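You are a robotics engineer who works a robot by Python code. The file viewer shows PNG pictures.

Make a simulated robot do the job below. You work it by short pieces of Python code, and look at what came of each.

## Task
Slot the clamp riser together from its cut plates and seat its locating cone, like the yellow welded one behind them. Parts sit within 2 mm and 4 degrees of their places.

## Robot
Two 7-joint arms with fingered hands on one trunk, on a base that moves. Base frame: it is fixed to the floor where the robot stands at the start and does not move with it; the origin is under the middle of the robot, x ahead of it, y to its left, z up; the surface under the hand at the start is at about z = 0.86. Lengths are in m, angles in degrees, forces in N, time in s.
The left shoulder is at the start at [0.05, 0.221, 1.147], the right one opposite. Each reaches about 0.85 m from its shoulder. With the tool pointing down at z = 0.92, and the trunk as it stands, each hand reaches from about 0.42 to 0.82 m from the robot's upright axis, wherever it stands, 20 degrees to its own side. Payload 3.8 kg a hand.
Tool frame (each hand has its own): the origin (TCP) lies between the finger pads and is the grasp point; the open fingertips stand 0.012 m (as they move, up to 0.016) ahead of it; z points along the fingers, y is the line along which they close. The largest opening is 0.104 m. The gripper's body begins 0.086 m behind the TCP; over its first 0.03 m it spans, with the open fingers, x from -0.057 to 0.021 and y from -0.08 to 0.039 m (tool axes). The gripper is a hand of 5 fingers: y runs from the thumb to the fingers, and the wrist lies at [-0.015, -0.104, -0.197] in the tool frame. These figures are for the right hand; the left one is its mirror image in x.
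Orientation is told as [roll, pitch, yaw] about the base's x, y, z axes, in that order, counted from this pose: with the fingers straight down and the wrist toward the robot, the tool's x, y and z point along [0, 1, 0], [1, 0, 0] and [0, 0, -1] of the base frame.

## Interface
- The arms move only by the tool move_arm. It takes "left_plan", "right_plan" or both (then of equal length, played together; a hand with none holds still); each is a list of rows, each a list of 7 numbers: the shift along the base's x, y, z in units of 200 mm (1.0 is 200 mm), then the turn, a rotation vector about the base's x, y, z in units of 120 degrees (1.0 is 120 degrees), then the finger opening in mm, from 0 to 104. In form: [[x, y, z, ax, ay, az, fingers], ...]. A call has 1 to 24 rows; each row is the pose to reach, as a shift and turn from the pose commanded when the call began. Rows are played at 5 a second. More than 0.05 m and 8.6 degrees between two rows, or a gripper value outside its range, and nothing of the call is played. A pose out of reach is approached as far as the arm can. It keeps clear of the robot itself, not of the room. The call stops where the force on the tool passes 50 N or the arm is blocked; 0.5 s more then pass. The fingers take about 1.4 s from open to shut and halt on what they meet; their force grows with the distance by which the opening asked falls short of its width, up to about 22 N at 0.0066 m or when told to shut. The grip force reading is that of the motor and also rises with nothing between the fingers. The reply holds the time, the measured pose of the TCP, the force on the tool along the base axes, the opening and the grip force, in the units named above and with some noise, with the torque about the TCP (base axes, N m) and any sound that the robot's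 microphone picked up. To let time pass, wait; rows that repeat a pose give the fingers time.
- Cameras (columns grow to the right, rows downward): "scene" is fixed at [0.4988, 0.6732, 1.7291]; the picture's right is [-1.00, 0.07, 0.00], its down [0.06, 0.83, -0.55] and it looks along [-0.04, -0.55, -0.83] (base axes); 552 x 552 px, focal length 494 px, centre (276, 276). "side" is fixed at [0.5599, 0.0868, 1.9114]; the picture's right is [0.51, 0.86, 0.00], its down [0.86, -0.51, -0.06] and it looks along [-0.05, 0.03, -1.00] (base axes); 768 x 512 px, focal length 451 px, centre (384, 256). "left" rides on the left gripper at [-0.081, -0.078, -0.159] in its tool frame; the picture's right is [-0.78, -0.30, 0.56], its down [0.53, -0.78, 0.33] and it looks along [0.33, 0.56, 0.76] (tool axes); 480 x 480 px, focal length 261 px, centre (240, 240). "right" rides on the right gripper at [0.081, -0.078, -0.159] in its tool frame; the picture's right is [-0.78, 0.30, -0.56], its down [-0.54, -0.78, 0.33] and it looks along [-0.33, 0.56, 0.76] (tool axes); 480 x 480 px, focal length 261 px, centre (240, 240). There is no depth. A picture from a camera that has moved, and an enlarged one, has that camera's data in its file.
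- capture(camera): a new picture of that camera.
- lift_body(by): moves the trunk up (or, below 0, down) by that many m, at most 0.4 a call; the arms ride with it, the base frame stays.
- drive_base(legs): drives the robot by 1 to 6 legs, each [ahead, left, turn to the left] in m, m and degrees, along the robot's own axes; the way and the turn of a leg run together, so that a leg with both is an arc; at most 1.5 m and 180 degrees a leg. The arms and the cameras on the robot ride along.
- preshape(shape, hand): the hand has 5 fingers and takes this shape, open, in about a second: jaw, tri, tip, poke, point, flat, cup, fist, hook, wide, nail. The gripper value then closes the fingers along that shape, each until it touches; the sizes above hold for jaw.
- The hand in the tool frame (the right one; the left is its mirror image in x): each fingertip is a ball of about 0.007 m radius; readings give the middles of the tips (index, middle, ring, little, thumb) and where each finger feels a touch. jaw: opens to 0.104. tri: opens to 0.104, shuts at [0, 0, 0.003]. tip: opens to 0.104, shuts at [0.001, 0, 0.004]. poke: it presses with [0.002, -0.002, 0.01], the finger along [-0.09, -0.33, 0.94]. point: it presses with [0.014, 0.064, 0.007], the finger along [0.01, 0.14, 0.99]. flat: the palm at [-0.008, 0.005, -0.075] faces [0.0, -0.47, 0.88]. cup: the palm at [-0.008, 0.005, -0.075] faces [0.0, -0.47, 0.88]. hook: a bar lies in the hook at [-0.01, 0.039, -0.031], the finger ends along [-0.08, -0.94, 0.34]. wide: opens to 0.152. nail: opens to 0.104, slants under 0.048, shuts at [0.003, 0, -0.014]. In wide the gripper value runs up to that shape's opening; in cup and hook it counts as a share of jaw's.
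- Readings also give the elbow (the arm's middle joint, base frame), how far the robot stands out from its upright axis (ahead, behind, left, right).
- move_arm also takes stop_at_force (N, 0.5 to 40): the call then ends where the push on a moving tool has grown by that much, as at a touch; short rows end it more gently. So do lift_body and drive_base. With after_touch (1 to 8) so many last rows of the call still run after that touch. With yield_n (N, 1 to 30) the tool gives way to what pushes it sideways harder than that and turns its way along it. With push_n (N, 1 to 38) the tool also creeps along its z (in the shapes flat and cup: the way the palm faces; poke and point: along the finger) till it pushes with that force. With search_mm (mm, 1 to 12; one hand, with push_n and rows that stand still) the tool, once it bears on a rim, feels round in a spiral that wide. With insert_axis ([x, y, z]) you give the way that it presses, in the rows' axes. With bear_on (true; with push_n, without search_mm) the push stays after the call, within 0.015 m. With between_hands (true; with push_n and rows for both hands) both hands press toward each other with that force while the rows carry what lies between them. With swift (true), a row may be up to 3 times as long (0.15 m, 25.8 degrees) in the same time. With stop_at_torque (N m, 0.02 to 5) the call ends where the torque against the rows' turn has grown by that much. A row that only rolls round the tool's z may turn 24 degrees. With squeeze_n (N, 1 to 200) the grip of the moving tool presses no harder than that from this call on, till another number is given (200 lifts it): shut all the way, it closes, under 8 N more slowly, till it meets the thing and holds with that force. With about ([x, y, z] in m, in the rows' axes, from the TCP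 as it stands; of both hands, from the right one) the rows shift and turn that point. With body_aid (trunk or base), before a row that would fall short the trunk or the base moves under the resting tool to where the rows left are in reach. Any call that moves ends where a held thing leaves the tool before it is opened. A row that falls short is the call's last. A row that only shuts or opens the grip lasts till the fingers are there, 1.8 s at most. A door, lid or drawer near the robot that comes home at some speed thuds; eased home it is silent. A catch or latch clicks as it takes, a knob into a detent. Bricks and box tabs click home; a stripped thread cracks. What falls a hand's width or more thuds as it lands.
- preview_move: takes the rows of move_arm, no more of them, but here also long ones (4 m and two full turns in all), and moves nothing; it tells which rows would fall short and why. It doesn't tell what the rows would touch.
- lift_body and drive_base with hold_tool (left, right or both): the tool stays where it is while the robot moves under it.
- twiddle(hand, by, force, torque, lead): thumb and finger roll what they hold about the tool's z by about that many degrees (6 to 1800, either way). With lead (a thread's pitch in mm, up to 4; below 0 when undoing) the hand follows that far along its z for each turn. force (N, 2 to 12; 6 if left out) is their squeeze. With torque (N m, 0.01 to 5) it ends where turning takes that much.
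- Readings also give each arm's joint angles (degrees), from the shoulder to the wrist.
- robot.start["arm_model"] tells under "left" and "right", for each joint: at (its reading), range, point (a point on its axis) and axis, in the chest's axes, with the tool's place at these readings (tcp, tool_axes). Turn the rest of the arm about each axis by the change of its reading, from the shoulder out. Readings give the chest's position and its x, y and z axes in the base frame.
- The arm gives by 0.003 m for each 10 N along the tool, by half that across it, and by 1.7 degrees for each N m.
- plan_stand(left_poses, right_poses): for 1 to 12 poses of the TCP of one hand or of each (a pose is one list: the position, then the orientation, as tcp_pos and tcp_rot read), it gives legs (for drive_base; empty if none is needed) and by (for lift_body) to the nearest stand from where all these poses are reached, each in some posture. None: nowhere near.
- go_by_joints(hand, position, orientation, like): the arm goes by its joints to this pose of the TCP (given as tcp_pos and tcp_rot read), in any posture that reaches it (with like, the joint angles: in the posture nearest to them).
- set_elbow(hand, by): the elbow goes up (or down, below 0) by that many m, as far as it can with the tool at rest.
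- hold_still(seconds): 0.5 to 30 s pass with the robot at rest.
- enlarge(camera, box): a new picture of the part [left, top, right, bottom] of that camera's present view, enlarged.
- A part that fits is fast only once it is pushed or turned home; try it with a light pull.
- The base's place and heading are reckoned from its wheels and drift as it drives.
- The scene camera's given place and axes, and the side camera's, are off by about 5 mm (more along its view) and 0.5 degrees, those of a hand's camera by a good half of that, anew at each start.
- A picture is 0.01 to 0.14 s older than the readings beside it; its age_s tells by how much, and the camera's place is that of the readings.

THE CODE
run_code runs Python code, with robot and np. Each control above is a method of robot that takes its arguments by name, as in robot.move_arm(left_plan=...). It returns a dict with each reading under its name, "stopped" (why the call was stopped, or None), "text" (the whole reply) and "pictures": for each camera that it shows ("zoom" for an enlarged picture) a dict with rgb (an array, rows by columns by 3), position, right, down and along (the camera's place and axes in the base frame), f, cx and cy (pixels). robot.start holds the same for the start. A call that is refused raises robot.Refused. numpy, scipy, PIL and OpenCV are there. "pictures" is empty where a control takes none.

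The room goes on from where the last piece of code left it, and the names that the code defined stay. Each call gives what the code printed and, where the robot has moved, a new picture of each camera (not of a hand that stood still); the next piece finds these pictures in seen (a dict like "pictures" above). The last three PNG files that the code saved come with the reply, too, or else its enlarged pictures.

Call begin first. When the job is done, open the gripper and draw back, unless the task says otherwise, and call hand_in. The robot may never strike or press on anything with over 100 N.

Request:
begin()

```text
The code runs in /workdir/runs/start0.
t: 0.0
left_tcp_pos: [0.4318, 0.4115, 1.1325]
left_tcp_rot: [-0.1, -0.1, 0.0]
left_ft_force: [-0.8, -0.4, 0.3]
left_ft_torque: [0.0, -0.03, -0.01]
left_finger_gap: 0.1034
left_gripper_force: 0.1
left_shape: jaw
left_fingertips: [[-0.0064, 0.0582, 0.0025], [0.0106, 0.0591, 0.0042], [0.0282, 0.06, -0.0002], [0.0433, 0.0564, -0.0181], [-0.0001, -0.0593, 0.0026]]
left_joint angles: [32.2, 77.7, 16.7, 113.4, 80.3, -97.9, 19.6]
left_elbow: [0.0979, 0.506, 1.1071]
right_tcp_pos: [0.5258, 0.0368, 1.1545]
right_tcp_rot: [-0.1, 0.0, -0.1]
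right_ft_force: [0.5, 0.3, 0.3]
right_ft_torque: [0.03, 0.03, 0.0]
right_finger_gap: 0.1036
right_gripper_force: 0.0
right_shape: jaw
right_fingertips: [[0.0064, 0.0583, 0.0024], [-0.0118, 0.0585, 0.004], [-0.028, 0.0594, -0.0001], [-0.0429, 0.0571, -0.019], [0.0001, -0.0589, 0.002]]
right_joint angles: [107.9, 13.5, -67.1, 88.0, -117.8, 103.5, -114.2]
right_elbow: [0.3359, -0.2634, 1.2072]
trunk travel left (down, up): [-0.225, 0.231]
robot x, y, heading: [-0.0004, 0.0003, 0.1]
stands out: [0.602, 0.316, 0.577, 0.334]
chest position: [0.0106, 0.0005, 1.1518]
chest axes: [[0.99, 0.0, -0.1411], [0.0, 1.0, -0.0001], [0.1411, 0.0001, 0.99]]
at 0 s; pictures: scene, right, left, side
```

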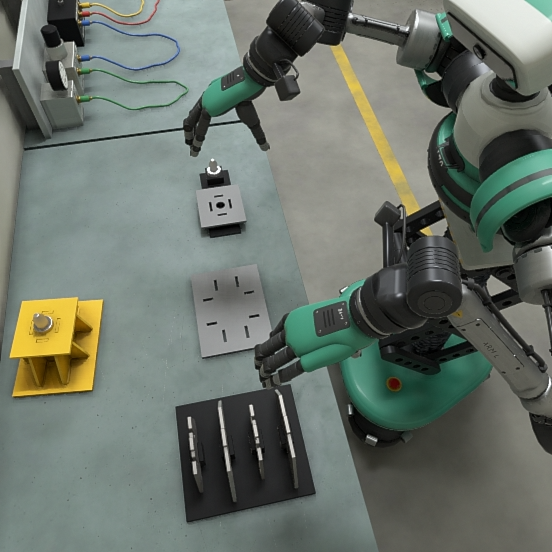

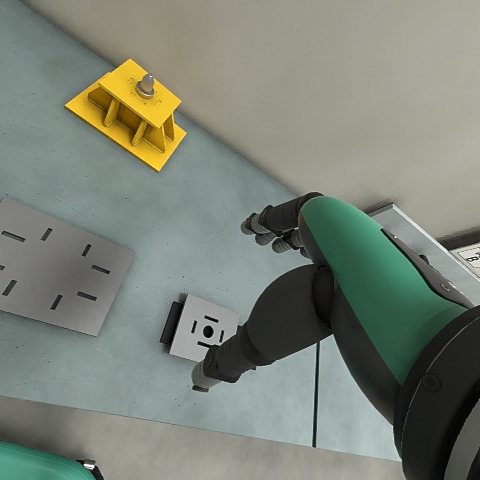

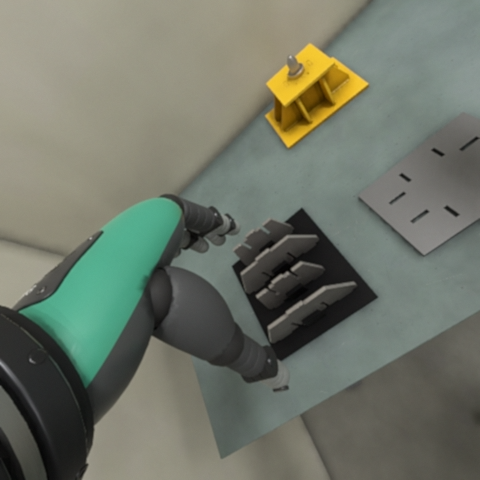

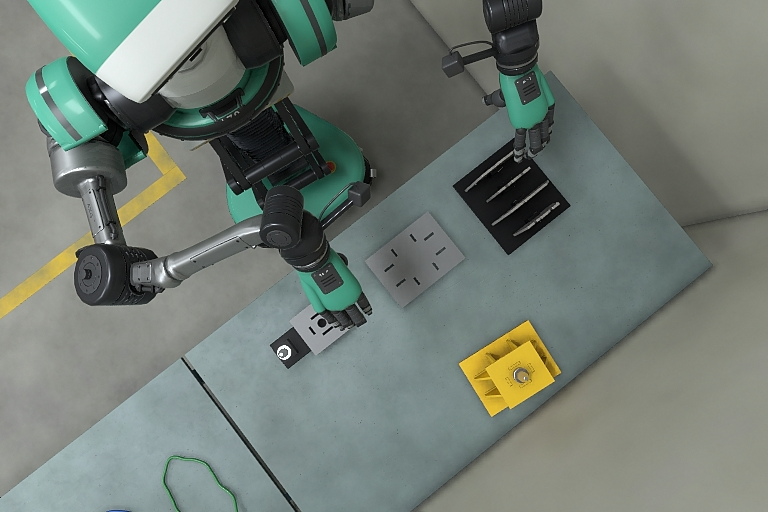

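```python
from PIL import Image
import os
def save(p,name):
    Image.fromarray(np.asarray(p['rgb']).astype(np.uint8)).save(name)
def zoom(cam,box,name):
    r=robot.enlarge(camera=cam,box=box)
    p=r['pictures']['zoom']
    save(p,name)
    return p
z1=zoom('scene',[0,280,130,410],'a.png')
z2=zoom('scene',[165,375,325,535],'b.png')
z3=zoom('side',[445,305,575,435],'c.png')
print({k:(v if k!='rgb' else v.shape) for k,v in z1.items()})
print(robot.start['arm_model'])
print(robot.start.keys())
```

```text
{'position': array([0.4988, 0.6732, 1.7291]), 'right': array([-0.9972,  0.0749,  0.    ]), 'down': array([ 0.0623,  0.83  , -0.5542]), 'along': array([-0.0415, -0.5527, -0.8324]), 'f': 2096.1, 'cx': 1171.9, 'cy': -17.0, 'age_s': 0.064, 'rgb': (552, 552, 3)}
{'left': {'at': [32.22, 77.74, 16.66, 113.41, 80.34, -97.87, 19.6], 'range': [[-66.0, 170.0], [-23.0, 147.0], [-147.0, 147.0], [2.0, 144.0], [-164.0, 164.0], [-115.0, 115.0], [-172.0, 172.0]], 'point': [[0.0397, 0.1519, 0.0002], [0.0397, 0.221, 0.0003], [0.0496, 0.3066, -0.0155], [0.0923, 0.5081, -0.03], [0.1621, 0.5005, 0.0534], [0.2873, 0.4263, 0.2224], [0.3263, 0.4263, 0.1836]], 'axis': [[0.0, -1.0, -0.0001], [0.8459, -0.0001, 0.5333], [-0.1132, -0.9772, 0.1795], [0.7418, -0.2033, -0.6391], [-0.5616, 0.3325, -0.7577], [-0.2369, -0.942, -0.2378], [-0.7084, 0.0, 0.7058]], 'slides': [False, False, False, False, False, False, False], 'tcp': [0.4185, 0.4113, 0.0418], 'tool_axes': [[0.0001, 1.0, 0.0001], [0.99, -0.0001, 0.141], [0.141, 0.0001, -0.99]]}, 'right': {'at': [107.87, 13.45, -67.07, 88.01, -117.75, 103.47, -114.2], 'range': [[-66.0, 170.0], [-23.0, 147.0], [-147.0, 147.0], [2.0, 144.0], [-164.0, 164.0], [-115.0, 115.0], [-172.0, 172.0]], 'point': [[0.0397, -0.1522, 0.0002], [0.0397, -0.2212, 0.0002], [0.1208,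 -0.2416, 0.0264], [0.3125, -0.2627, 0.1003], [0.352, -0.1774, 0.1556], [0.3779, 0.0204, 0.2552], [0.4169, 0.0205, 0.2164]], 'axis': [[0.0, -1.0, -0.0001], [0.3071, 0.0001, -0.9517], [0.9256, -0.2326, 0.2986], [-0.3691, -0.379, 0.8486], [0.1164, 0.887, 0.4468], [-0.6442, 0.4098, -0.6458], [0.7081, 0.0003, -0.7061]], 'slides': [False, False, False, False, False, False, False], 'tcp': [0.509, 0.0355, 0.0746], 'tool_axes': [[-0.0002, 1.0, 0.0002], [0.9901, 0.0002, 0.1405], [0.1405, 0.0002, -0.9901]]}}
dict_keys(['stopped', 'text', 't', 'left_tcp_pos', 'left_tcp_rot', 'left_ft_force', 'left_ft_torque', 'left_finger_gap', 'left_gripper_force', 'left_shape', 'left_fingertips', 'left_joint angles', 'left_elbow', 'right_tcp_pos', 'right_tcp_rot', 'right_ft_force', 'right_ft_torque', 'right_finger_gap', 'right_gripper_force', 'right_shape', 'right_fingertips', 'right_joint angles', 'right_elbow', 'trunk travel left (down, up)', 'robot x, y, heading', 'stands out', 'chest position', 'chest axes', 'pictures', 'arm_model'])
at 0 s; pictures: a.png, b.png, c.png
```

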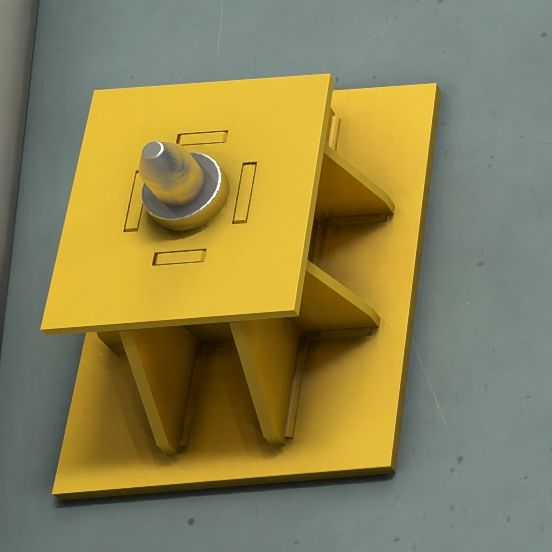

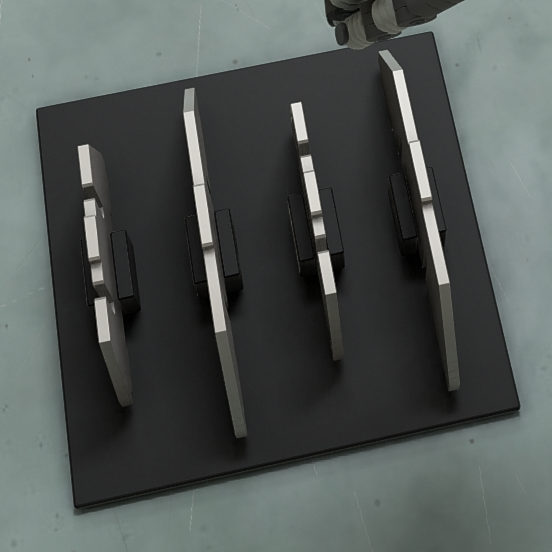

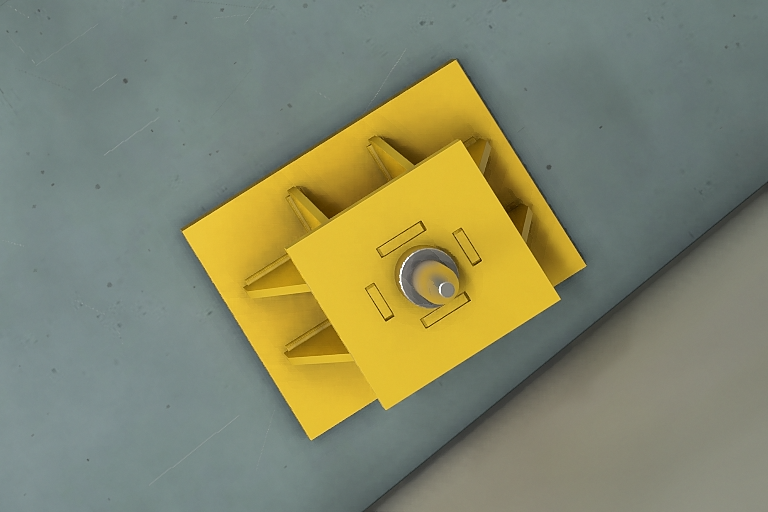

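```python
z4=zoom('scene',[180,255,290,365],'a.png')
z5=zoom('scene',[175,150,267,242],'b.png')
z6=zoom('left',[220,195,390,365],'c.png')
```

```text
at 0 s; pictures: a.png, b.png, c.png
```

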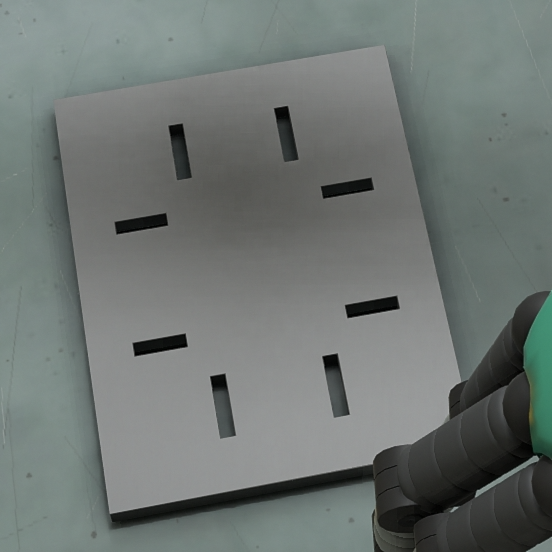

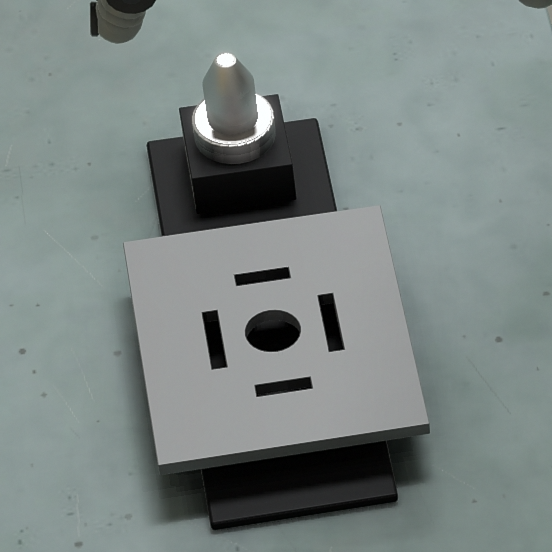

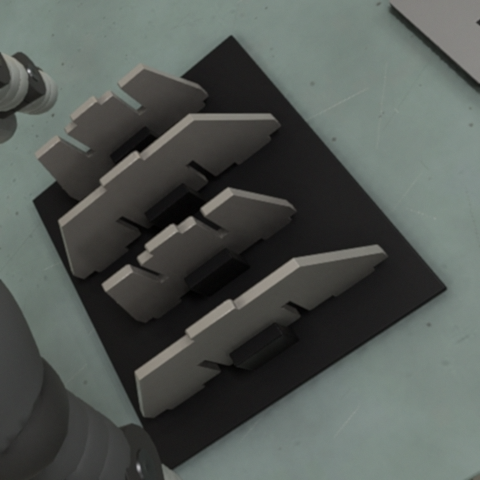

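```python
z7=zoom('side',[345,205,495,315],'a.png')
z8=zoom('side',[425,135,605,260],'b.png')
z9=zoom('right',[55,45,195,185],'c.png')
```

```text
at 0 s; pictures: a.png, b.png, c.png
```

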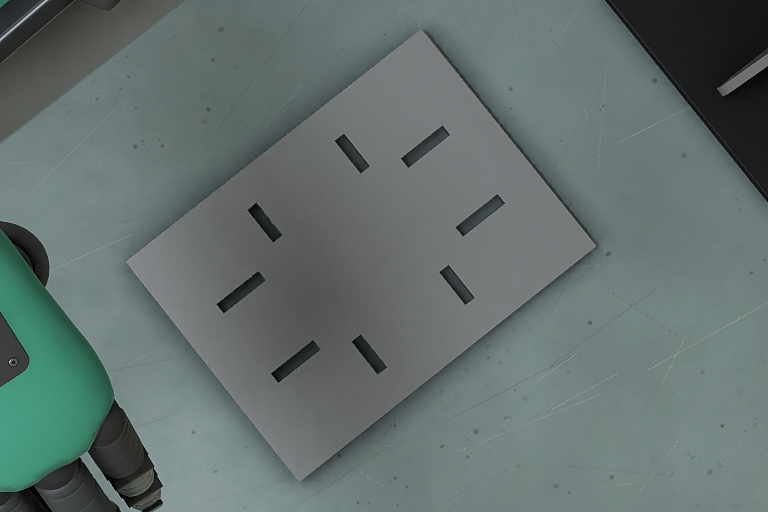

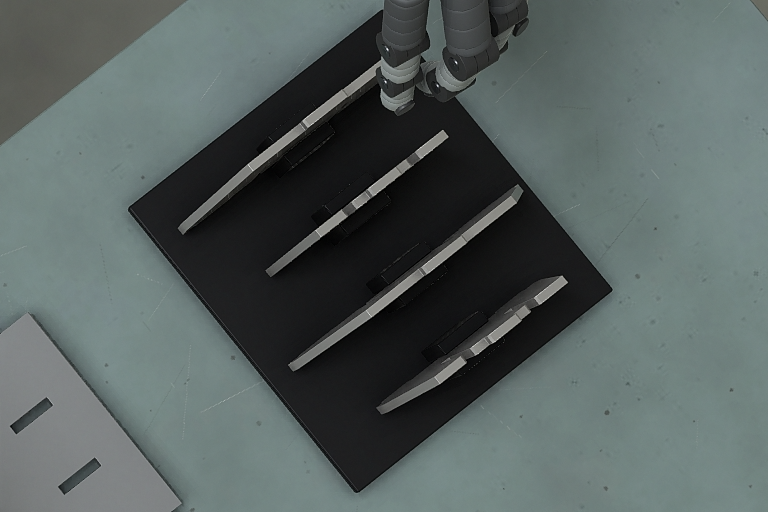

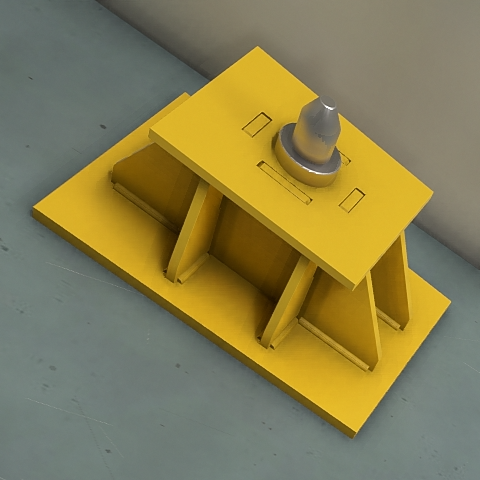

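```python
import cv2
from scipy.spatial.transform import Rotation as Rot
np.set_printoptions(precision=4,suppress=True,linewidth=150)
def ray(p,uv):
    d=np.array(p['along'])+np.array(p['right'])*(uv[0]-p['cx'])/p['f']+np.array(p['down'])*(uv[1]-p['cy'])/p['f']
    return np.array(p['position']),d/np.linalg.norm(d)
def onz(p,uv,z):
    o,d=ray(p,uv); return o+d*(z-o[2])/d[2]
def proj(p,X):
    v=np.asarray(X)-np.array(p['position'])
    a=v@np.array(p['along'])
    return np.stack([p['cx']+p['f']*(v@np.array(p['right']))/a,p['cy']+p['f']*(v@np.array(p['down']))/a],-1)
def tri(*obs):
    A=np.zeros((3,3));b=np.zeros(3)
    for p,uv in obs:
        o,d=ray(p,uv);M=np.eye(3)-np.outer(d,d);A+=M;b+=M@o
    X=np.linalg.solve(A,b)
    return X,[float(np.linalg.norm(np.cross(X-ray(p,uv)[0],ray(p,uv)[1]))) for p,uv in obs]
print('base corners')
for a,b in [((301,481),(55,99)),((126,262),(384,46)),((597,245),(110,514))]:
    print(tri((z7,a),(z4,b)))
C=[onz(z7,u,0.868) for u in [(126,262),(301,481),(597,245),(424,30)]]
print(np.array(C),[np.linalg.norm(C[i]-C[i-1]) for i in range(4)])
print('slots')
for u in [(352,153),(264,222),(369,354),(457,285),(425,147),(480,215),(241,292),(296,361)]:
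    print(onz(z7,u,0.868))
print('top')
for zz in (0.89,0.9):
    C=[onz(z5,u,zz) for u in [(124,242),(380,206),(429,425),(159,465)]]
    print(np.array(C),[np.linalg.norm(C[i]-C[i-1]) for i in range(4)])
print('yellow top')
for a,b in [((286,250),(331,74)),((387,409),(94,91)),((560,299),(42,329)),((461,140),(298,311)),((183,232),(437,84)),((457,60),(392,467)),((585,266),(53,494)),((446,289),(153,150))]:
    print(tri((z3,a),(z1,b)))
```

```text
base corners
(array([0.6296, 0.0946, 0.8824]), [0.0017585145370196782, 0.0017585145370197916])
(array([0.4934, 0.0756, 0.8789]), [0.0015645736460133436, 0.0015645736460132844])
(array([0.6057, 0.2796, 0.8782]), [0.0021858091666975285, 0.0021858091666975667])
[[0.4912 0.0753 0.868 ]
 [0.6288 0.0944 0.868 ]
 [0.6039 0.2812 0.868 ]
 [0.4674 0.263  0.868 ]] [np.float64(0.1892191692260126), np.float64(0.13897654735364917), np.float64(0.18845766514480927), np.float64(0.13776052719946744)]
slots
[0.502  0.2001 0.868 ]
[0.5092 0.1446 0.868 ]
[0.5923 0.1557 0.868 ]
[0.5853 0.211  0.868 ]
[0.5181 0.233  0.868 ]
[0.5613 0.2389 0.868 ]
[0.5333 0.1168 0.868 ]
[0.5767 0.1227 0.868 ]
top
[[ 0.6241 -0.1348  0.89  ]
 [ 0.5253 -0.1464  0.89  ]
 [ 0.5109 -0.0346  0.89  ]
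 [ 0.6098 -0.0231  0.89  ]] [np.float64(0.11261406553650286), np.float64(0.09953353886593276), np.float64(0.11269436533582242), np.float64(0.09950936888475677)]
[[ 0.6226 -0.1252  0.9   ]
 [ 0.525  -0.1366  0.9   ]
 [ 0.5108 -0.0262  0.9   ]
 [ 0.6084 -0.0148  0.9   ]] [np.float64(0.1112719839546115), np.float64(0.09834734486204848), np.float64(0.11135132677860832), np.float64(0.09832346292736487)]
yellow top
(array([0.8222, 0.1792, 0.9553]), [0.0028567745040451718, 0.002856774504045094])
(array([0.9201, 0.1817, 0.9575]), [0.003582916742822601, 0.0035829167428226387])
(array([0.9191, 0.2911, 0.9553]), [0.0034493627548646292, 0.003449362754864704])
(array([0.8204, 0.29  , 0.9536]), [0.0022273434472004287, 0.0022273434472002977])
(array([0.8033, 0.1408, 0.8807]), [0.0026481579031187074, 0.0026481579031185387])
(array([0.801 , 0.3283, 0.878 ]), [0.0024891101868374766, 0.002489110186837245])
(array([0.9395, 0.3298, 0.8785]), [0.003781404297804392, 0.0037814042978046433])
(array([0.8703, 0.2353, 0.9952]), [0.00344867902414937, 0.003448679024149414])
at 0 s; pictures: none, as the robot has not moved
```

```python
import time
R0=np.array([[0,1,0],[1,0,0],[0,0,-1.]]).T
def Rm(rpy): return Rot.from_euler('xyz',rpy,degrees=True).as_matrix()@R0
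def rpy(R): return Rot.from_matrix(R@R0.T).as_euler('xyz',degrees=True)
S={'last':robot.start}
def upd(r):
    S['last']=r; return r
def pose(h,r=None):
    r=r or S['last']; return np.array(r[h+'_tcp_pos']),Rm(r[h+'_tcp_rot'])
def brief(r,h):
    print(h,'t',r['t'],'pos',r[h+'_tcp_pos'],'rot',r[h+'_tcp_rot'],'F',r[h+'_ft_force'],'T',r[h+'_ft_torque'],'gap',r[h+'_finger_gap'],'gf',r[h+'_gripper_force'],'stopped',r['stopped'])
def rows_to(dp,rv,g,step=0.03,astep=6.,hold=0,n=None):
    dp=np.array(dp,float);rv=np.array(rv,float)
    n=n or max(1,int(np.ceil(np.linalg.norm(dp)/step)),int(np.ceil(np.linalg.norm(rv)/astep)))
    rows=[list(dp*k/n/0.2)+list(rv*k/n/120)+[g] for k in range(1,n+1)]
    return [[float(x) for x in r_] for r_ in rows+[rows[-1]]*hold]
G={'left':104,'right':104}
def rel(h,dp=(0,0,0),rv=(0,0,0),g=None,step=0.03,astep=6.,hold=0,n=None,quiet=False,**kw):
    if g is not None: G[h]=g
    rows=rows_to(dp,rv,G[h],step,astep,hold,n)
    assert len(rows)<=24,len(rows)
    r=upd(robot.move_arm(**{h+'_plan':rows},**kw))
    if not quiet: brief(r,h)
    return r
def delta(h,p,e):
    p0,Rc=pose(h)
    R=Rm(e) if np.shape(e)==(3,) else e
    return np.array(p)-p0,Rot.from_matrix(R@Rc.T).as_rotvec(degrees=True)
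def goto(h,p,e,g=None,**kw):
    dp,rv=delta(h,p,e); return rel(h,dp,rv,g,**kw)
def prev(h,*pes):
    rows=[]
    for p,e in pes:
        dp,rv=delta(h,p,e); rows.append([float(x) for x in list(dp/0.2)+list(rv/120)+[G[h]]])
    r=robot.preview_move(**{h+'_plan':rows}); print(r['text']); return r
# rack
for a,b in [((129,210),(434,32)),((358,492),(37,108)),((612,290),(75,507))]:
    print(tri((z8,a),(z2,b)))
for a,b in [((306,125),(415,142)),((425,272),(199,185)),((182,229),(384,53)),((293,366),(190,91))]:
    print(tri((z8,a),(z2,b)))
prev('left',([0.48,0.42,1.0],[0,0,8]),([0.55,0.2,1.0],[0,0,-82]),([0.55,0.15,0.92],[0,0,-82]))
prev('right',([0.567,-0.08,1.0],[0,0,8]),([0.567,-0.08,0.89],[0,0,8]),([0.55,0.18,1.0],[0,0,8]),([0.55,0.18,0.94],[0,0,8]))
```

```text
(array([0.4463, 0.3417, 0.8708]), [0.0005379602201508185, 0.0005379602201506612])
(array([0.6515, 0.3684, 0.8745]), [0.0022340695139333117, 0.002234069513933429])
(array([0.628 , 0.5546, 0.8701]), [0.0023619716908147704, 0.00236197169081471])
(array([0.4645, 0.4255, 0.9524]), [0.0008202635175127393, 0.0008202635175128175])
(array([0.5636, 0.4379, 0.953 ]), [0.0013097114458385072, 0.001309711445838475])
(array([0.4733, 0.3575, 0.8878]), [0.0012529711977859112, 0.001252971197785742])
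(array([0.5719, 0.3704, 0.8887]), [0.0022536600319415043, 0.002253660031941591])
every row is in reach
left fingertips at the last pose, as now bent (base frame): [[0.552, 0.092, 0.919], [0.569, 0.093, 0.918], [0.586, 0.094, 0.922], [0.6, 0.099, 0.941], [0.541, 0.208, 0.92]]
every row is in reach
right fingertips at the last pose, as now bent (base frame): [[0.606, 0.193, 0.937], [0.61, 0.176, 0.936], [0.612, 0.159, 0.94], [0.612, 0.144, 0.959], [0.491, 0.171, 0.938]]
at 0 s; pictures: scene, side
```

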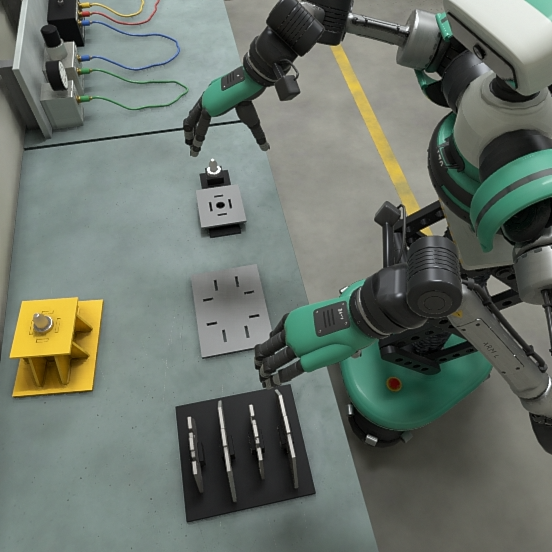

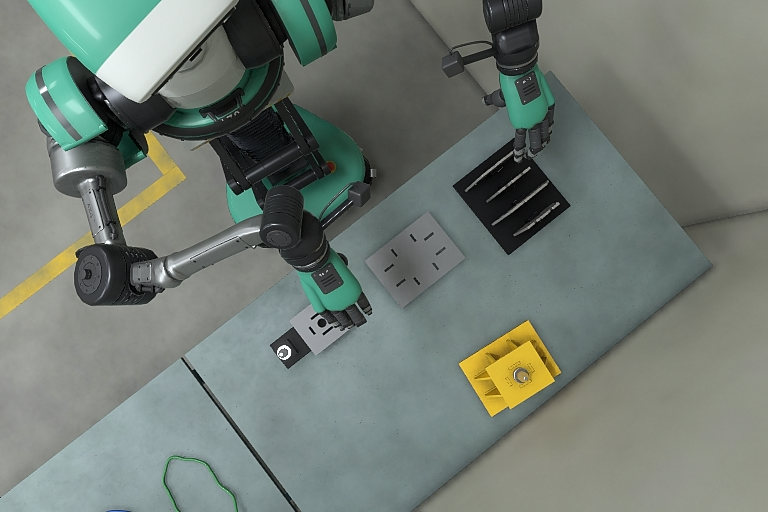

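```python
r=goto('right',[0.50,-0.14,1.05],[0,0,0],hold=2)
r=goto('left',[0.45,0.47,1.03],[0,0,0],hold=2)
```

```text
right t 2.1 pos [0.5024, -0.1419, 1.0509] rot [-0.1, 0.0, -0.1] F [-0.4, -0.1, 0.2] T [0.0, 0.01, 0.01] gap 0.1038 gf 0.1 stopped None
left t 3.5 pos [0.4461, 0.4687, 1.0334] rot [-0.1, -0.1, 0.0] F [0.0, 0.7, 0.4] T [0.06, -0.03, 0.02] gap 0.1034 gf 0.0 stopped None
at 4 s; pictures: scene, right, left, side
```

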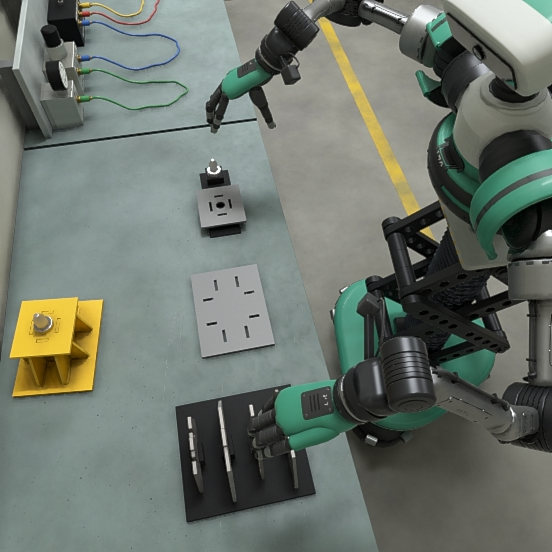

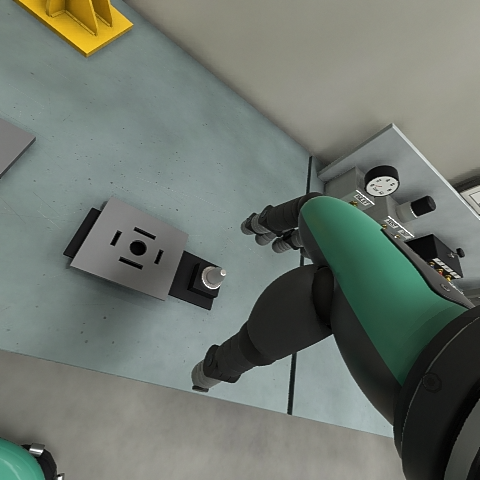

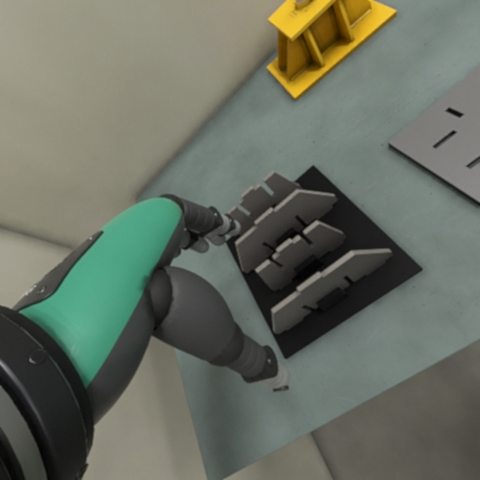

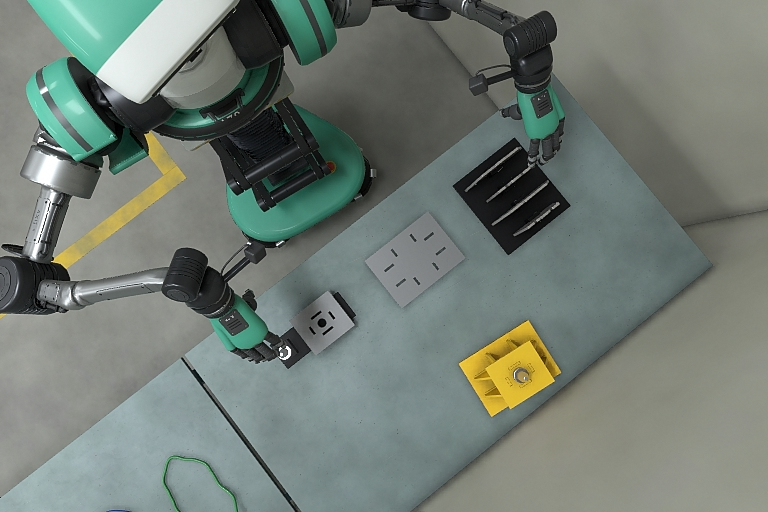

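```python
for i in range(3):
    r=upd(robot.hold_still(seconds=0.5)); brief(r,'left'); brief(r,'right')
print(r['text'])
r=goto('left',[0.45,0.47,1.03],[0,0,0],hold=2)
r=goto('left',[0.45,0.47,1.03],[0,0,0],hold=2)
print(r['text'])
a1=zoom('left',[250,215,410,375],'a.png')
a2=zoom('right',[55,165,245,355],'b.png')
a3=zoom('side',[255,280,375,380],'c.png')
```

```text
left t 4.0 pos [0.4463, 0.4688, 1.033] rot [-0.1, -0.1, 0.0] F [-0.9, -0.5, -0.4] T [0.01, -0.04, 0.03] gap 0.1034 gf 0.1 stopped None
right t 4.0 pos [0.5009, -0.1427, 1.0514] rot [-0.1, 0.1, -0.1] F [0.7, -1.0, 0.1] T [0.0, 0.02, 0.01] gap 0.1038 gf 0.1 stopped None
left t 4.5 pos [0.4464, 0.4688, 1.0329] rot [-0.1, -0.1, 0.0] F [-0.3, 0.5, -0.9] T [0.01, 0.0, 0.03] gap 0.1034 gf 0.0 stopped None
right t 4.5 pos [0.5009, -0.1427, 1.0514] rot [-0.1, 0.1, -0.1] F [-0.2, -0.8, 0.0] T [0.0, 0.01, 0.01] gap 0.1038 gf 0.2 stopped None
left t 5.0 pos [0.4464, 0.4688, 1.0329] rot [-0.1, -0.1, 0.0] F [0.6, 0.8, 0.8] T [-0.03, 0.02, 0.01] gap 0.1034 gf 0.1 stopped None
right t 5.0 pos [0.5009, -0.1427, 1.0514] rot [-0.1, 0.1, -0.1] F [0.3, 0.2, -1.1] T [0.02, 0.02, 0.01] gap 0.1038 gf 0.1 stopped None
t: 5.0
left_tcp_pos: [0.4464, 0.4688, 1.0329]
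left_tcp_rot: [-0.1, -0.1, 0.0]
left_ft_force: [0.6, 0.8, 0.8]
left_mean force: [0.21, 0.21, -0.06]
left_ft_torque: [-0.03, 0.02, 0.01]
left_finger_gap: 0.1034
left_gripper_force: 0.1
left_shape: jaw
left_fingertips: [[-0.0064, 0.0582, 0.0025], [0.0106, 0.0591, 0.0042], [0.0282, 0.06, -0.0002], [0.0433, 0.0564, -0.0181], [-0.0001, -0.0593, 0.0026]]
left_joint angles: [14.7, 60.2, 30.3, 110.9, 65.0, -95.6, 4.4]
left_elbow: [0.0925, 0.4832, 1.0198]
right_tcp_pos: [0.5009, -0.1427, 1.0514]
right_tcp_rot: [-0.1, 0.1, -0.1]
right_ft_force: [0.3, 0.2, -1.1]
right_mean force: [0.54, -0.24, 0.01]
right_ft_torque: [0.02, 0.02, 0.01]
right_finger_gap: 0.1038
right_gripper_force: 0.1
right_shape: jaw
right_fingertips: [[0.0064, 0.0583, 0.0024], [-0.0118, 0.0585, 0.004], [-0.028, 0.0594, -0.0001], [-0.0429, 0.0571, -0.019], [0.0001, -0.0589, 0.002]]
right_joint angles: [95.6, 52.3, -69.1, 119.0, -115.8, 91.1, -117.9]
right_elbow: [0.2508, -0.4333, 1.1449]
trunk travel left (down, up): [-0.225, 0.231]
robot x, y, heading: [-0.0004, 0.0003, 0.1]
stands out: [0.578, 0.316, 0.547, 0.506]
chest position: [0.0116, -0.0003, 1.1516]
chest axes: [[0.9898, 0.0, -0.1423], [0.0, 1.0, -0.0001], [0.1423, 0.0001, 0.9898]]
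left t 5.7 pos [0.451, 0.4711, 1.0293] rot [-0.1, -0.1, 0.0] F [-0.6, -0.2, 0.0] T [0.0, 0.03, -0.01] gap 0.1034 gf 0.0 stopped None
left t 6.5 pos [0.4502, 0.4689, 1.0294] rot [0.3, 0.3, 0.0] F [-0.2, 0.2, -0.3] T [-0.02, 0.03, -0.02] gap 0.1034 gf 0.0 stopped None
t: 6.5
left_tcp_pos: [0.4502, 0.4689, 1.0294]
left_tcp_rot: [0.3, 0.3, 0.0]
left_ft_force: [-0.2, 0.2, -0.3]
left_mean force: [-0.04, -0.01, 0.1]
left_ft_torque: [-0.02, 0.03, -0.02]
left_finger_gap: 0.1034
left_gripper_force: 0.0
left_shape: jaw
left_fingertips: [[-0.0064, 0.0582, 0.0025], [0.0106, 0.0591, 0.0042], [0.0282, 0.06, -0.0002], [0.0433, 0.0564, -0.0181], [-0.0001, -0.0593, 0.0026]]
left_joint angles: [15.1, 60.7, 28.9, 110.2, 64.6, -94.7, 4.3]
left_elbow: [0.09, 0.4807, 1.0168]
right_tcp_pos: [0.5009, -0.1427, 1.0514]
right_tcp_rot: [-0.1, 0.1, -0.1]
right_ft_force: [-0.2, -0.5, -0.3]
right_mean force: [0.14, 0.07, 0.19]
right_ft_torque: [-0.02, 0.0, 0.01]
right_finger_gap: 0.1038
right_gripper_force: 0.0
right_shape: jaw
right_fingertips: [[0.0064, 0.0583, 0.0024], [-0.0118, 0.0585, 0.004], [-0.028, 0.0594, -0.0001], [-0.0429, 0.0571, -0.019], [0.0001, -0.0589, 0.002]]
right_joint angles: [95.6, 52.3, -69.1, 119.0, -115.8, 91.1, -117.9]
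right_elbow: [0.2508, -0.4333, 1.1449]
left joints allow a turn about the tool's z of: [90.0, -70.0]
trunk travel left (down, up): [-0.225, 0.231]
robot x, y, heading: [-0.0004, 0.0003, 0.1]
stands out: [0.578, 0.316, 0.548, 0.506]
chest position: [0.0117, -0.0004, 1.1516]
chest axes: [[0.9898, 0.0, -0.1423], [0.0, 1.0, 0.0], [0.1423, 0.0, 0.9898]]
at 7 s; pictures: scene, left, side, a.png, b.png, c.png
```

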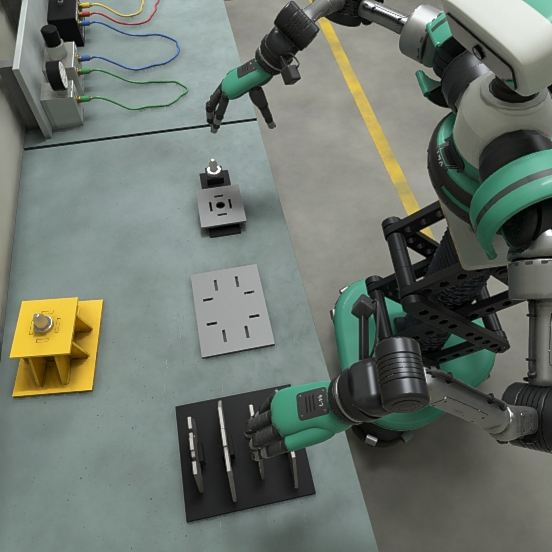

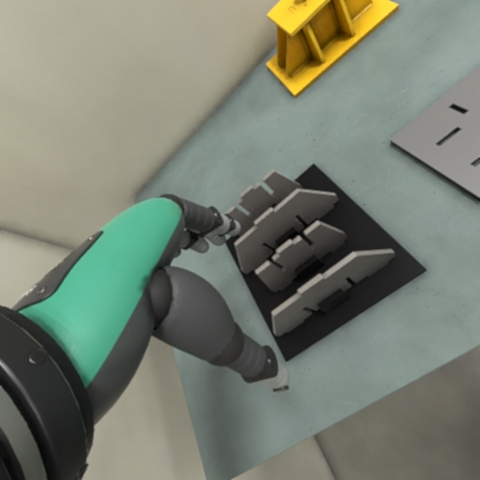

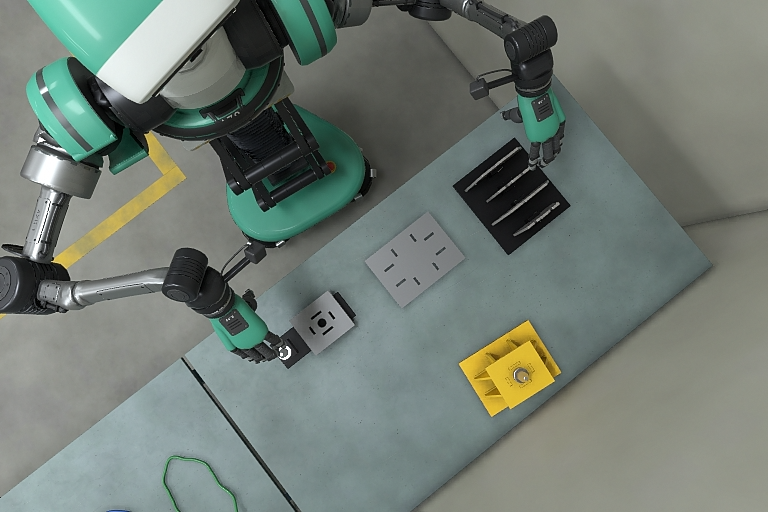

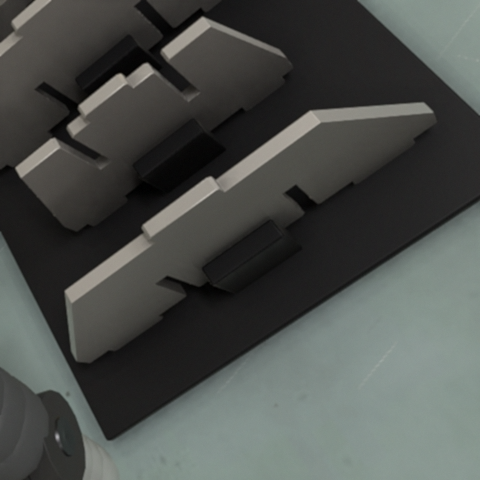

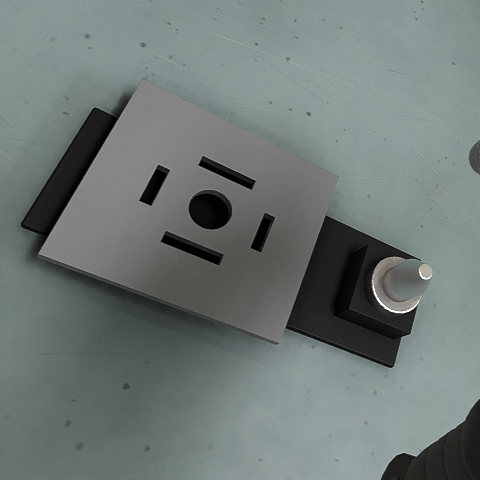

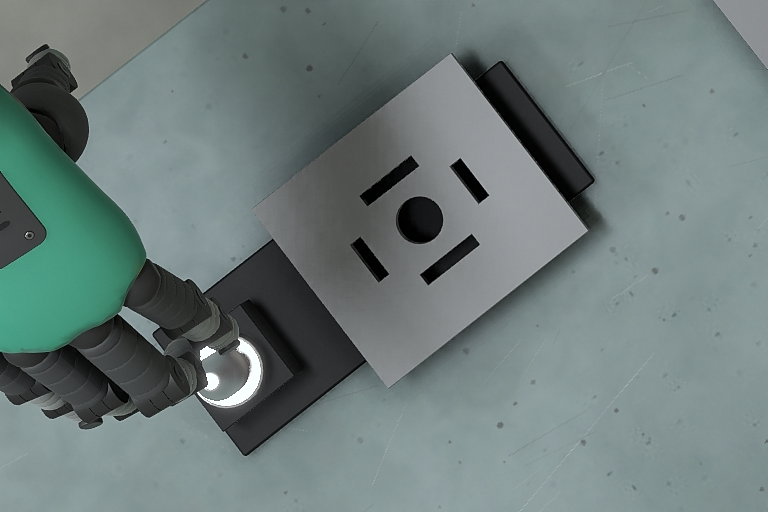

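```python
CAMT={'left':dict(p=[-0.081,-0.078,-0.159],r=[-0.78,-0.30,0.56],d=[0.53,-0.78,0.33],a=[0.33,0.56,0.76]),
      'right':dict(p=[0.081,-0.078,-0.159],r=[-0.78,0.30,-0.56],d=[-0.54,-0.78,0.33],a=[-0.33,0.56,0.76])}
def look_pose(h,X,e,uv,dist):
    c=CAMT[h];R=Rm(e)
    d=np.array(c['a'])+np.array(c['r'])*(uv[0]-240)/261+np.array(c['d'])*(uv[1]-240)/261
    d/=np.linalg.norm(d)
    return np.array(X)-R@(np.array(c['p'])+d*dist)
def cap(cam):
    r=robot.capture(camera=cam); return r['pictures'][cam]
SZ={'left':(480,480),'right':(480,480),'scene':(552,552),'side':(768,512)}
def zoom_on(cam,pts,margin=8,name=None,full=None,minw=None):
    p=full or cap(cam)
    uv=proj(p,np.array(pts)); W,H=SZ[cam]
    c=(uv.max(0)+uv.min(0))/2; w,h=uv.max(0)-uv.min(0)+2*margin
    w=max(w,h*W/H,minw or W/6); w=min(w,W); h=w*H/W
    l=np.clip(c[0]-w/2,0,W-w); t=np.clip(c[1]-h/2,0,H-h)
    box=[int(round(l)),int(round(t)),int(round(l))+int(w),int(round(t))+int(h)]
    box[2]=min(box[2],W);box[3]=min(box[3],H)
    r=robot.enlarge(camera=cam,box=box); z=dict(r['pictures']['zoom']); z['cam']=cam; z['box']=box
    if cam in('left','right'): z['tcp']=pose(cam)
    if name: save(z,name)
    return z
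BC=np.array([[0.4912,0.0753,0.868],[0.6288,0.0944,0.868],[0.6039,0.2812,0.868],[0.4674,0.263,0.868]])
CAL=[]
CAL.append(zoom_on('side',BC,4,'a.png'));CAL.append(zoom_on('scene',BC,4,'b.png'))
print({k:v for k,v in a2.items() if k!='rgb'})
RP=[]
for e,uv,dist in [([0,0,0],(130,230),0.33),([0,0,40],(150,220),0.30),([0,0,80],(150,200),0.32),([-25,0,60],(140,260),0.30),([0,-25,20],(170,160),0.32),([0,15,20],(130,280),0.3)]:
    p=look_pose('right',BC.mean(0),e,uv,dist); print(e,p); RP.append((p,e))
prev('right',*RP)
```

```text
{'position': array([ 0.4238, -0.0622,  1.2091]), 'right': array([ 0.2966, -0.7765,  0.5559]), 'down': array([-0.7766, -0.535 , -0.3328]), 'along': array([ 0.5559, -0.333 , -0.7617]), 'f': 659.1, 'cx': 467.4, 'cy': 189.5, 'age_s': 0.053}
[0, 0, 0] [0.4852 0.0916 1.0075]
[0, 0, 40] [0.5443 0.0771 0.9711]
[0, 0, 80] [0.6176 0.0706 0.9787]
[-25, 0, 60] [0.5367 0.1507 1.0027]
[0, -25, 20] [0.4339 0.0367 0.8838]
[0, 15, 20] [0.5914 0.1326 0.9932]
right hand would fall short: row 3, 4 (row 3: joint 7 at its end (1 is at the shoulder); short by 0.047 m and 26.0 degrees; another posture of the arm reaches the last pose; with body_aid the robot looks for a place from which the rows are in reach)
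right fingertips at the last pose, as now bent (base frame): [[0.64, 0.159, 0.974], [0.647, 0.143, 0.973], [0.653, 0.128, 0.976], [0.661, 0.114, 0.995], [0.536, 0.114, 1.005]]
at 7 s; pictures: scene, side, a.png, b.png
```

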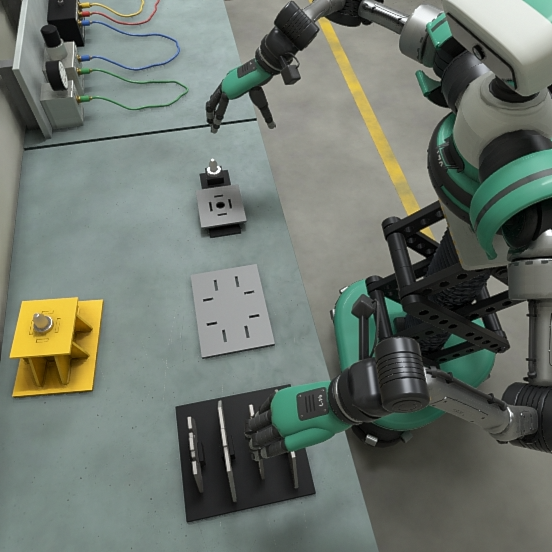

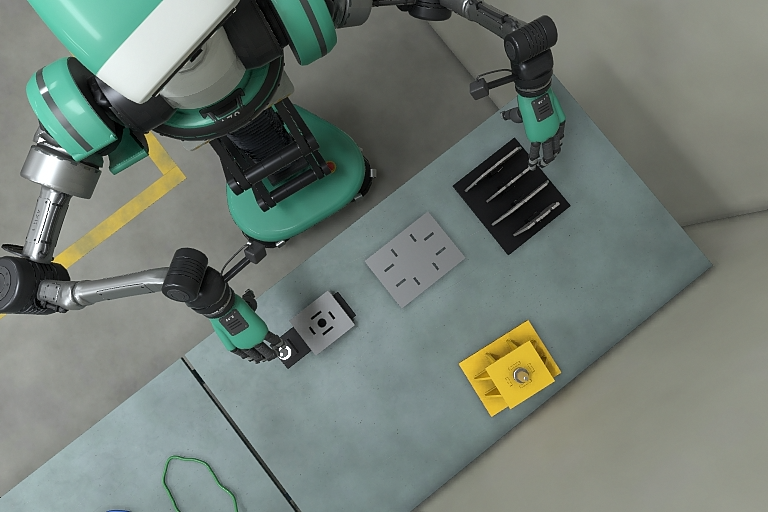

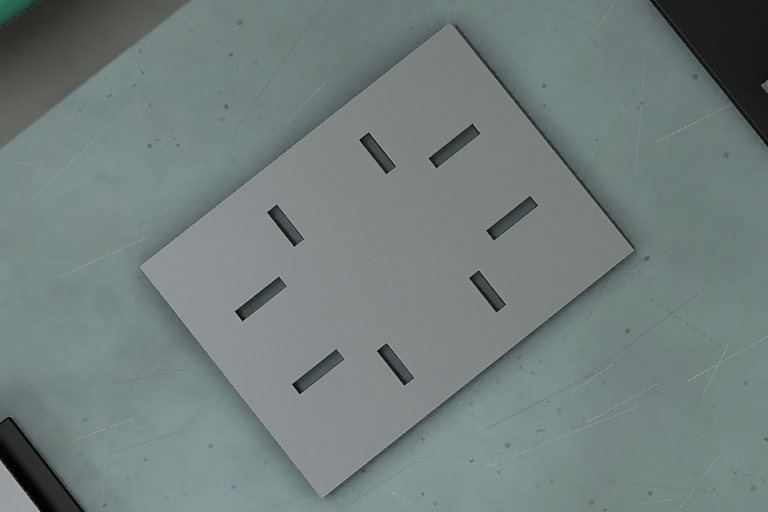

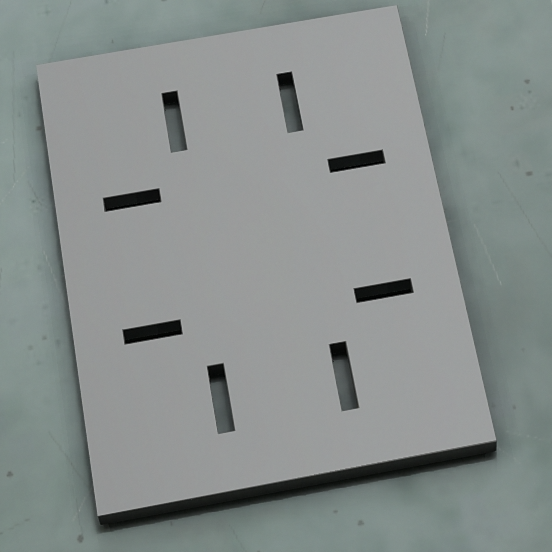

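```python
RP=[]
for e,uv,dist in [([0,0,-35],(140,230),0.35),([0,0,0],(130,230),0.33),([0,0,40],(150,220),0.33),([-20,0,30],(140,260),0.31),([0,15,20],(130,280),0.31),([15,0,0],(150,180),0.38)]:
    p=look_pose('right',BC.mean(0),e,uv,dist); print(e,p); RP.append((p,e))
r=prev('right',*RP)
```

```text
[0, 0, -35] [0.4403 0.1591 1.0228]
[0, 0, 0] [0.4852 0.0916 1.0075]
[0, 0, 40] [0.5328 0.0681 0.9973]
[-20, 0, 30] [0.5251 0.1514 1.0103]
[0, 15, 20] [0.5909 0.1332 1.0032]
[15, 0, 0] [0.4032 0.0405 0.9844]
every row is in reach
right fingertips at the last pose, as now bent (base frame): [[0.46, 0.049, 0.982], [0.461, 0.033, 0.976], [0.461, 0.015, 0.976], [0.459, -0.004, 0.99], [0.343, 0.042, 0.981]]
at 7 s; pictures: scene, side
```

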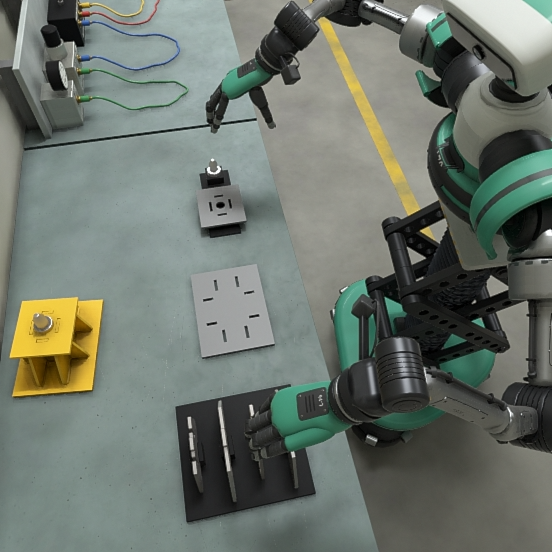

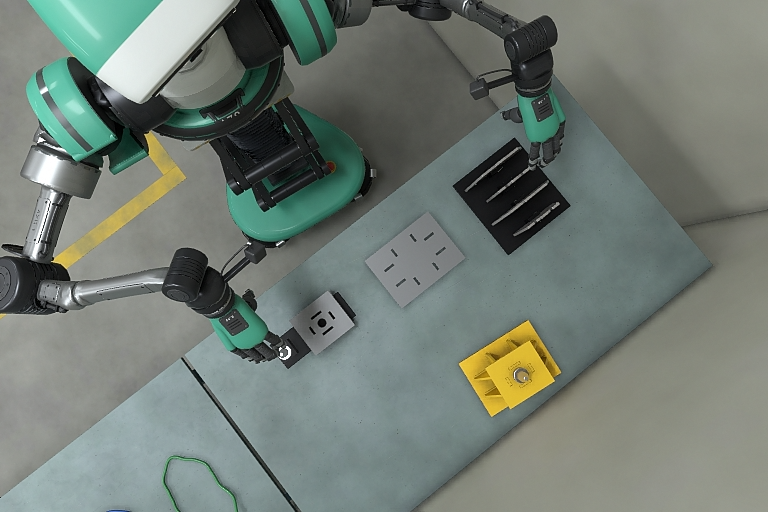

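```python
def settle(s=0.6):
    return upd(robot.hold_still(seconds=s))
def montage(ps,name,cols=3):
    ims=[np.asarray(p['rgb'] if isinstance(p,dict) else p) for p in ps]
    h=max(i.shape[0] for i in ims);w=max(i.shape[1] for i in ims)
    rows=(len(ims)+cols-1)//cols
    M=np.zeros((rows*h,cols*w,3),np.uint8)
    for k,i in enumerate(ims): M[k//cols*h:k//cols*h+i.shape[0],k%cols*w:k%cols*w+i.shape[1]]=i
    Image.fromarray(M).save(name)
new=[]
for p,e in RP[:5]:
    goto('right',p,e,hold=2); r=settle(); brief(r,'right')
    new.append(zoom_on('right',BC,8))
CAL+=new
montage(new,'a.png')
```

```text
right t 9.4 pos [0.4399, 0.1594, 1.0213] rot [0.1, 0.0, -34.8] F [-0.4, -0.6, -0.6] T [0.01, -0.01, 0.02] gap 0.1038 gf 0.0 stopped None
right t 10.0 pos [0.4401, 0.1597, 1.0209] rot [0.1, -0.1, -34.8] F [0.2, 0.0, 0.1] T [0.0, 0.05, 0.02] gap 0.1038 gf 0.0 stopped None
right t 11.8 pos [0.4863, 0.093, 1.0069] rot [0.0, -0.1, 0.3] F [-0.4, -0.2, -0.1] T [0.0, 0.01, -0.03] gap 0.1038 gf 0.1 stopped None
right t 12.4 pos [0.4864, 0.0928, 1.007] rot [0.0, -0.1, 0.2] F [0.2, -0.8, 0.1] T [-0.03, -0.02, 0.01] gap 0.1038 gf 0.1 stopped None
right t 14.3 pos [0.5319, 0.0687, 0.9966] rot [-0.2, 0.0, 40.1] F [-0.9, -0.7, 0.8] T [0.01, -0.03, 0.01] gap 0.1038 gf 0.1 stopped None
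right t 14.9 pos [0.5318, 0.0687, 0.9966] rot [-0.1, 0.0, 40.0] F [0.9, 0.4, 0.0] T [-0.01, -0.02, 0.0] gap 0.1038 gf 0.0 stopped None
right t 16.3 pos [0.5237, 0.151, 1.0105] rot [-19.9, 0.0, 29.9] F [0.0, -0.3, 0.4] T [0.02, 0.01, -0.01] gap 0.1038 gf 0.0 stopped None
right t 16.9 pos [0.5218, 0.1509, 1.0093] rot [-19.8, 0.0, 30.0] F [0.2, -0.5, 0.2] T [0.0, 0.0, -0.05] gap 0.1038 gf 0.2 stopped None
right t 18.5 pos [0.5914, 0.1309, 1.0063] rot [0.1, 15.1, 19.9] F [1.0, -0.5, 0.6] T [-0.02, -0.02, 0.01] gap 0.1038 gf 0.1 stopped None
right t 19.1 pos [0.5915, 0.131, 1.0065] rot [0.0, 15.0, 19.9] F [-0.6, 0.1, -0.3] T [0.0, -0.01, -0.02] gap 0.1038 gf 0.0 stopped None
at 19 s; pictures: scene, right, side, a.png
```

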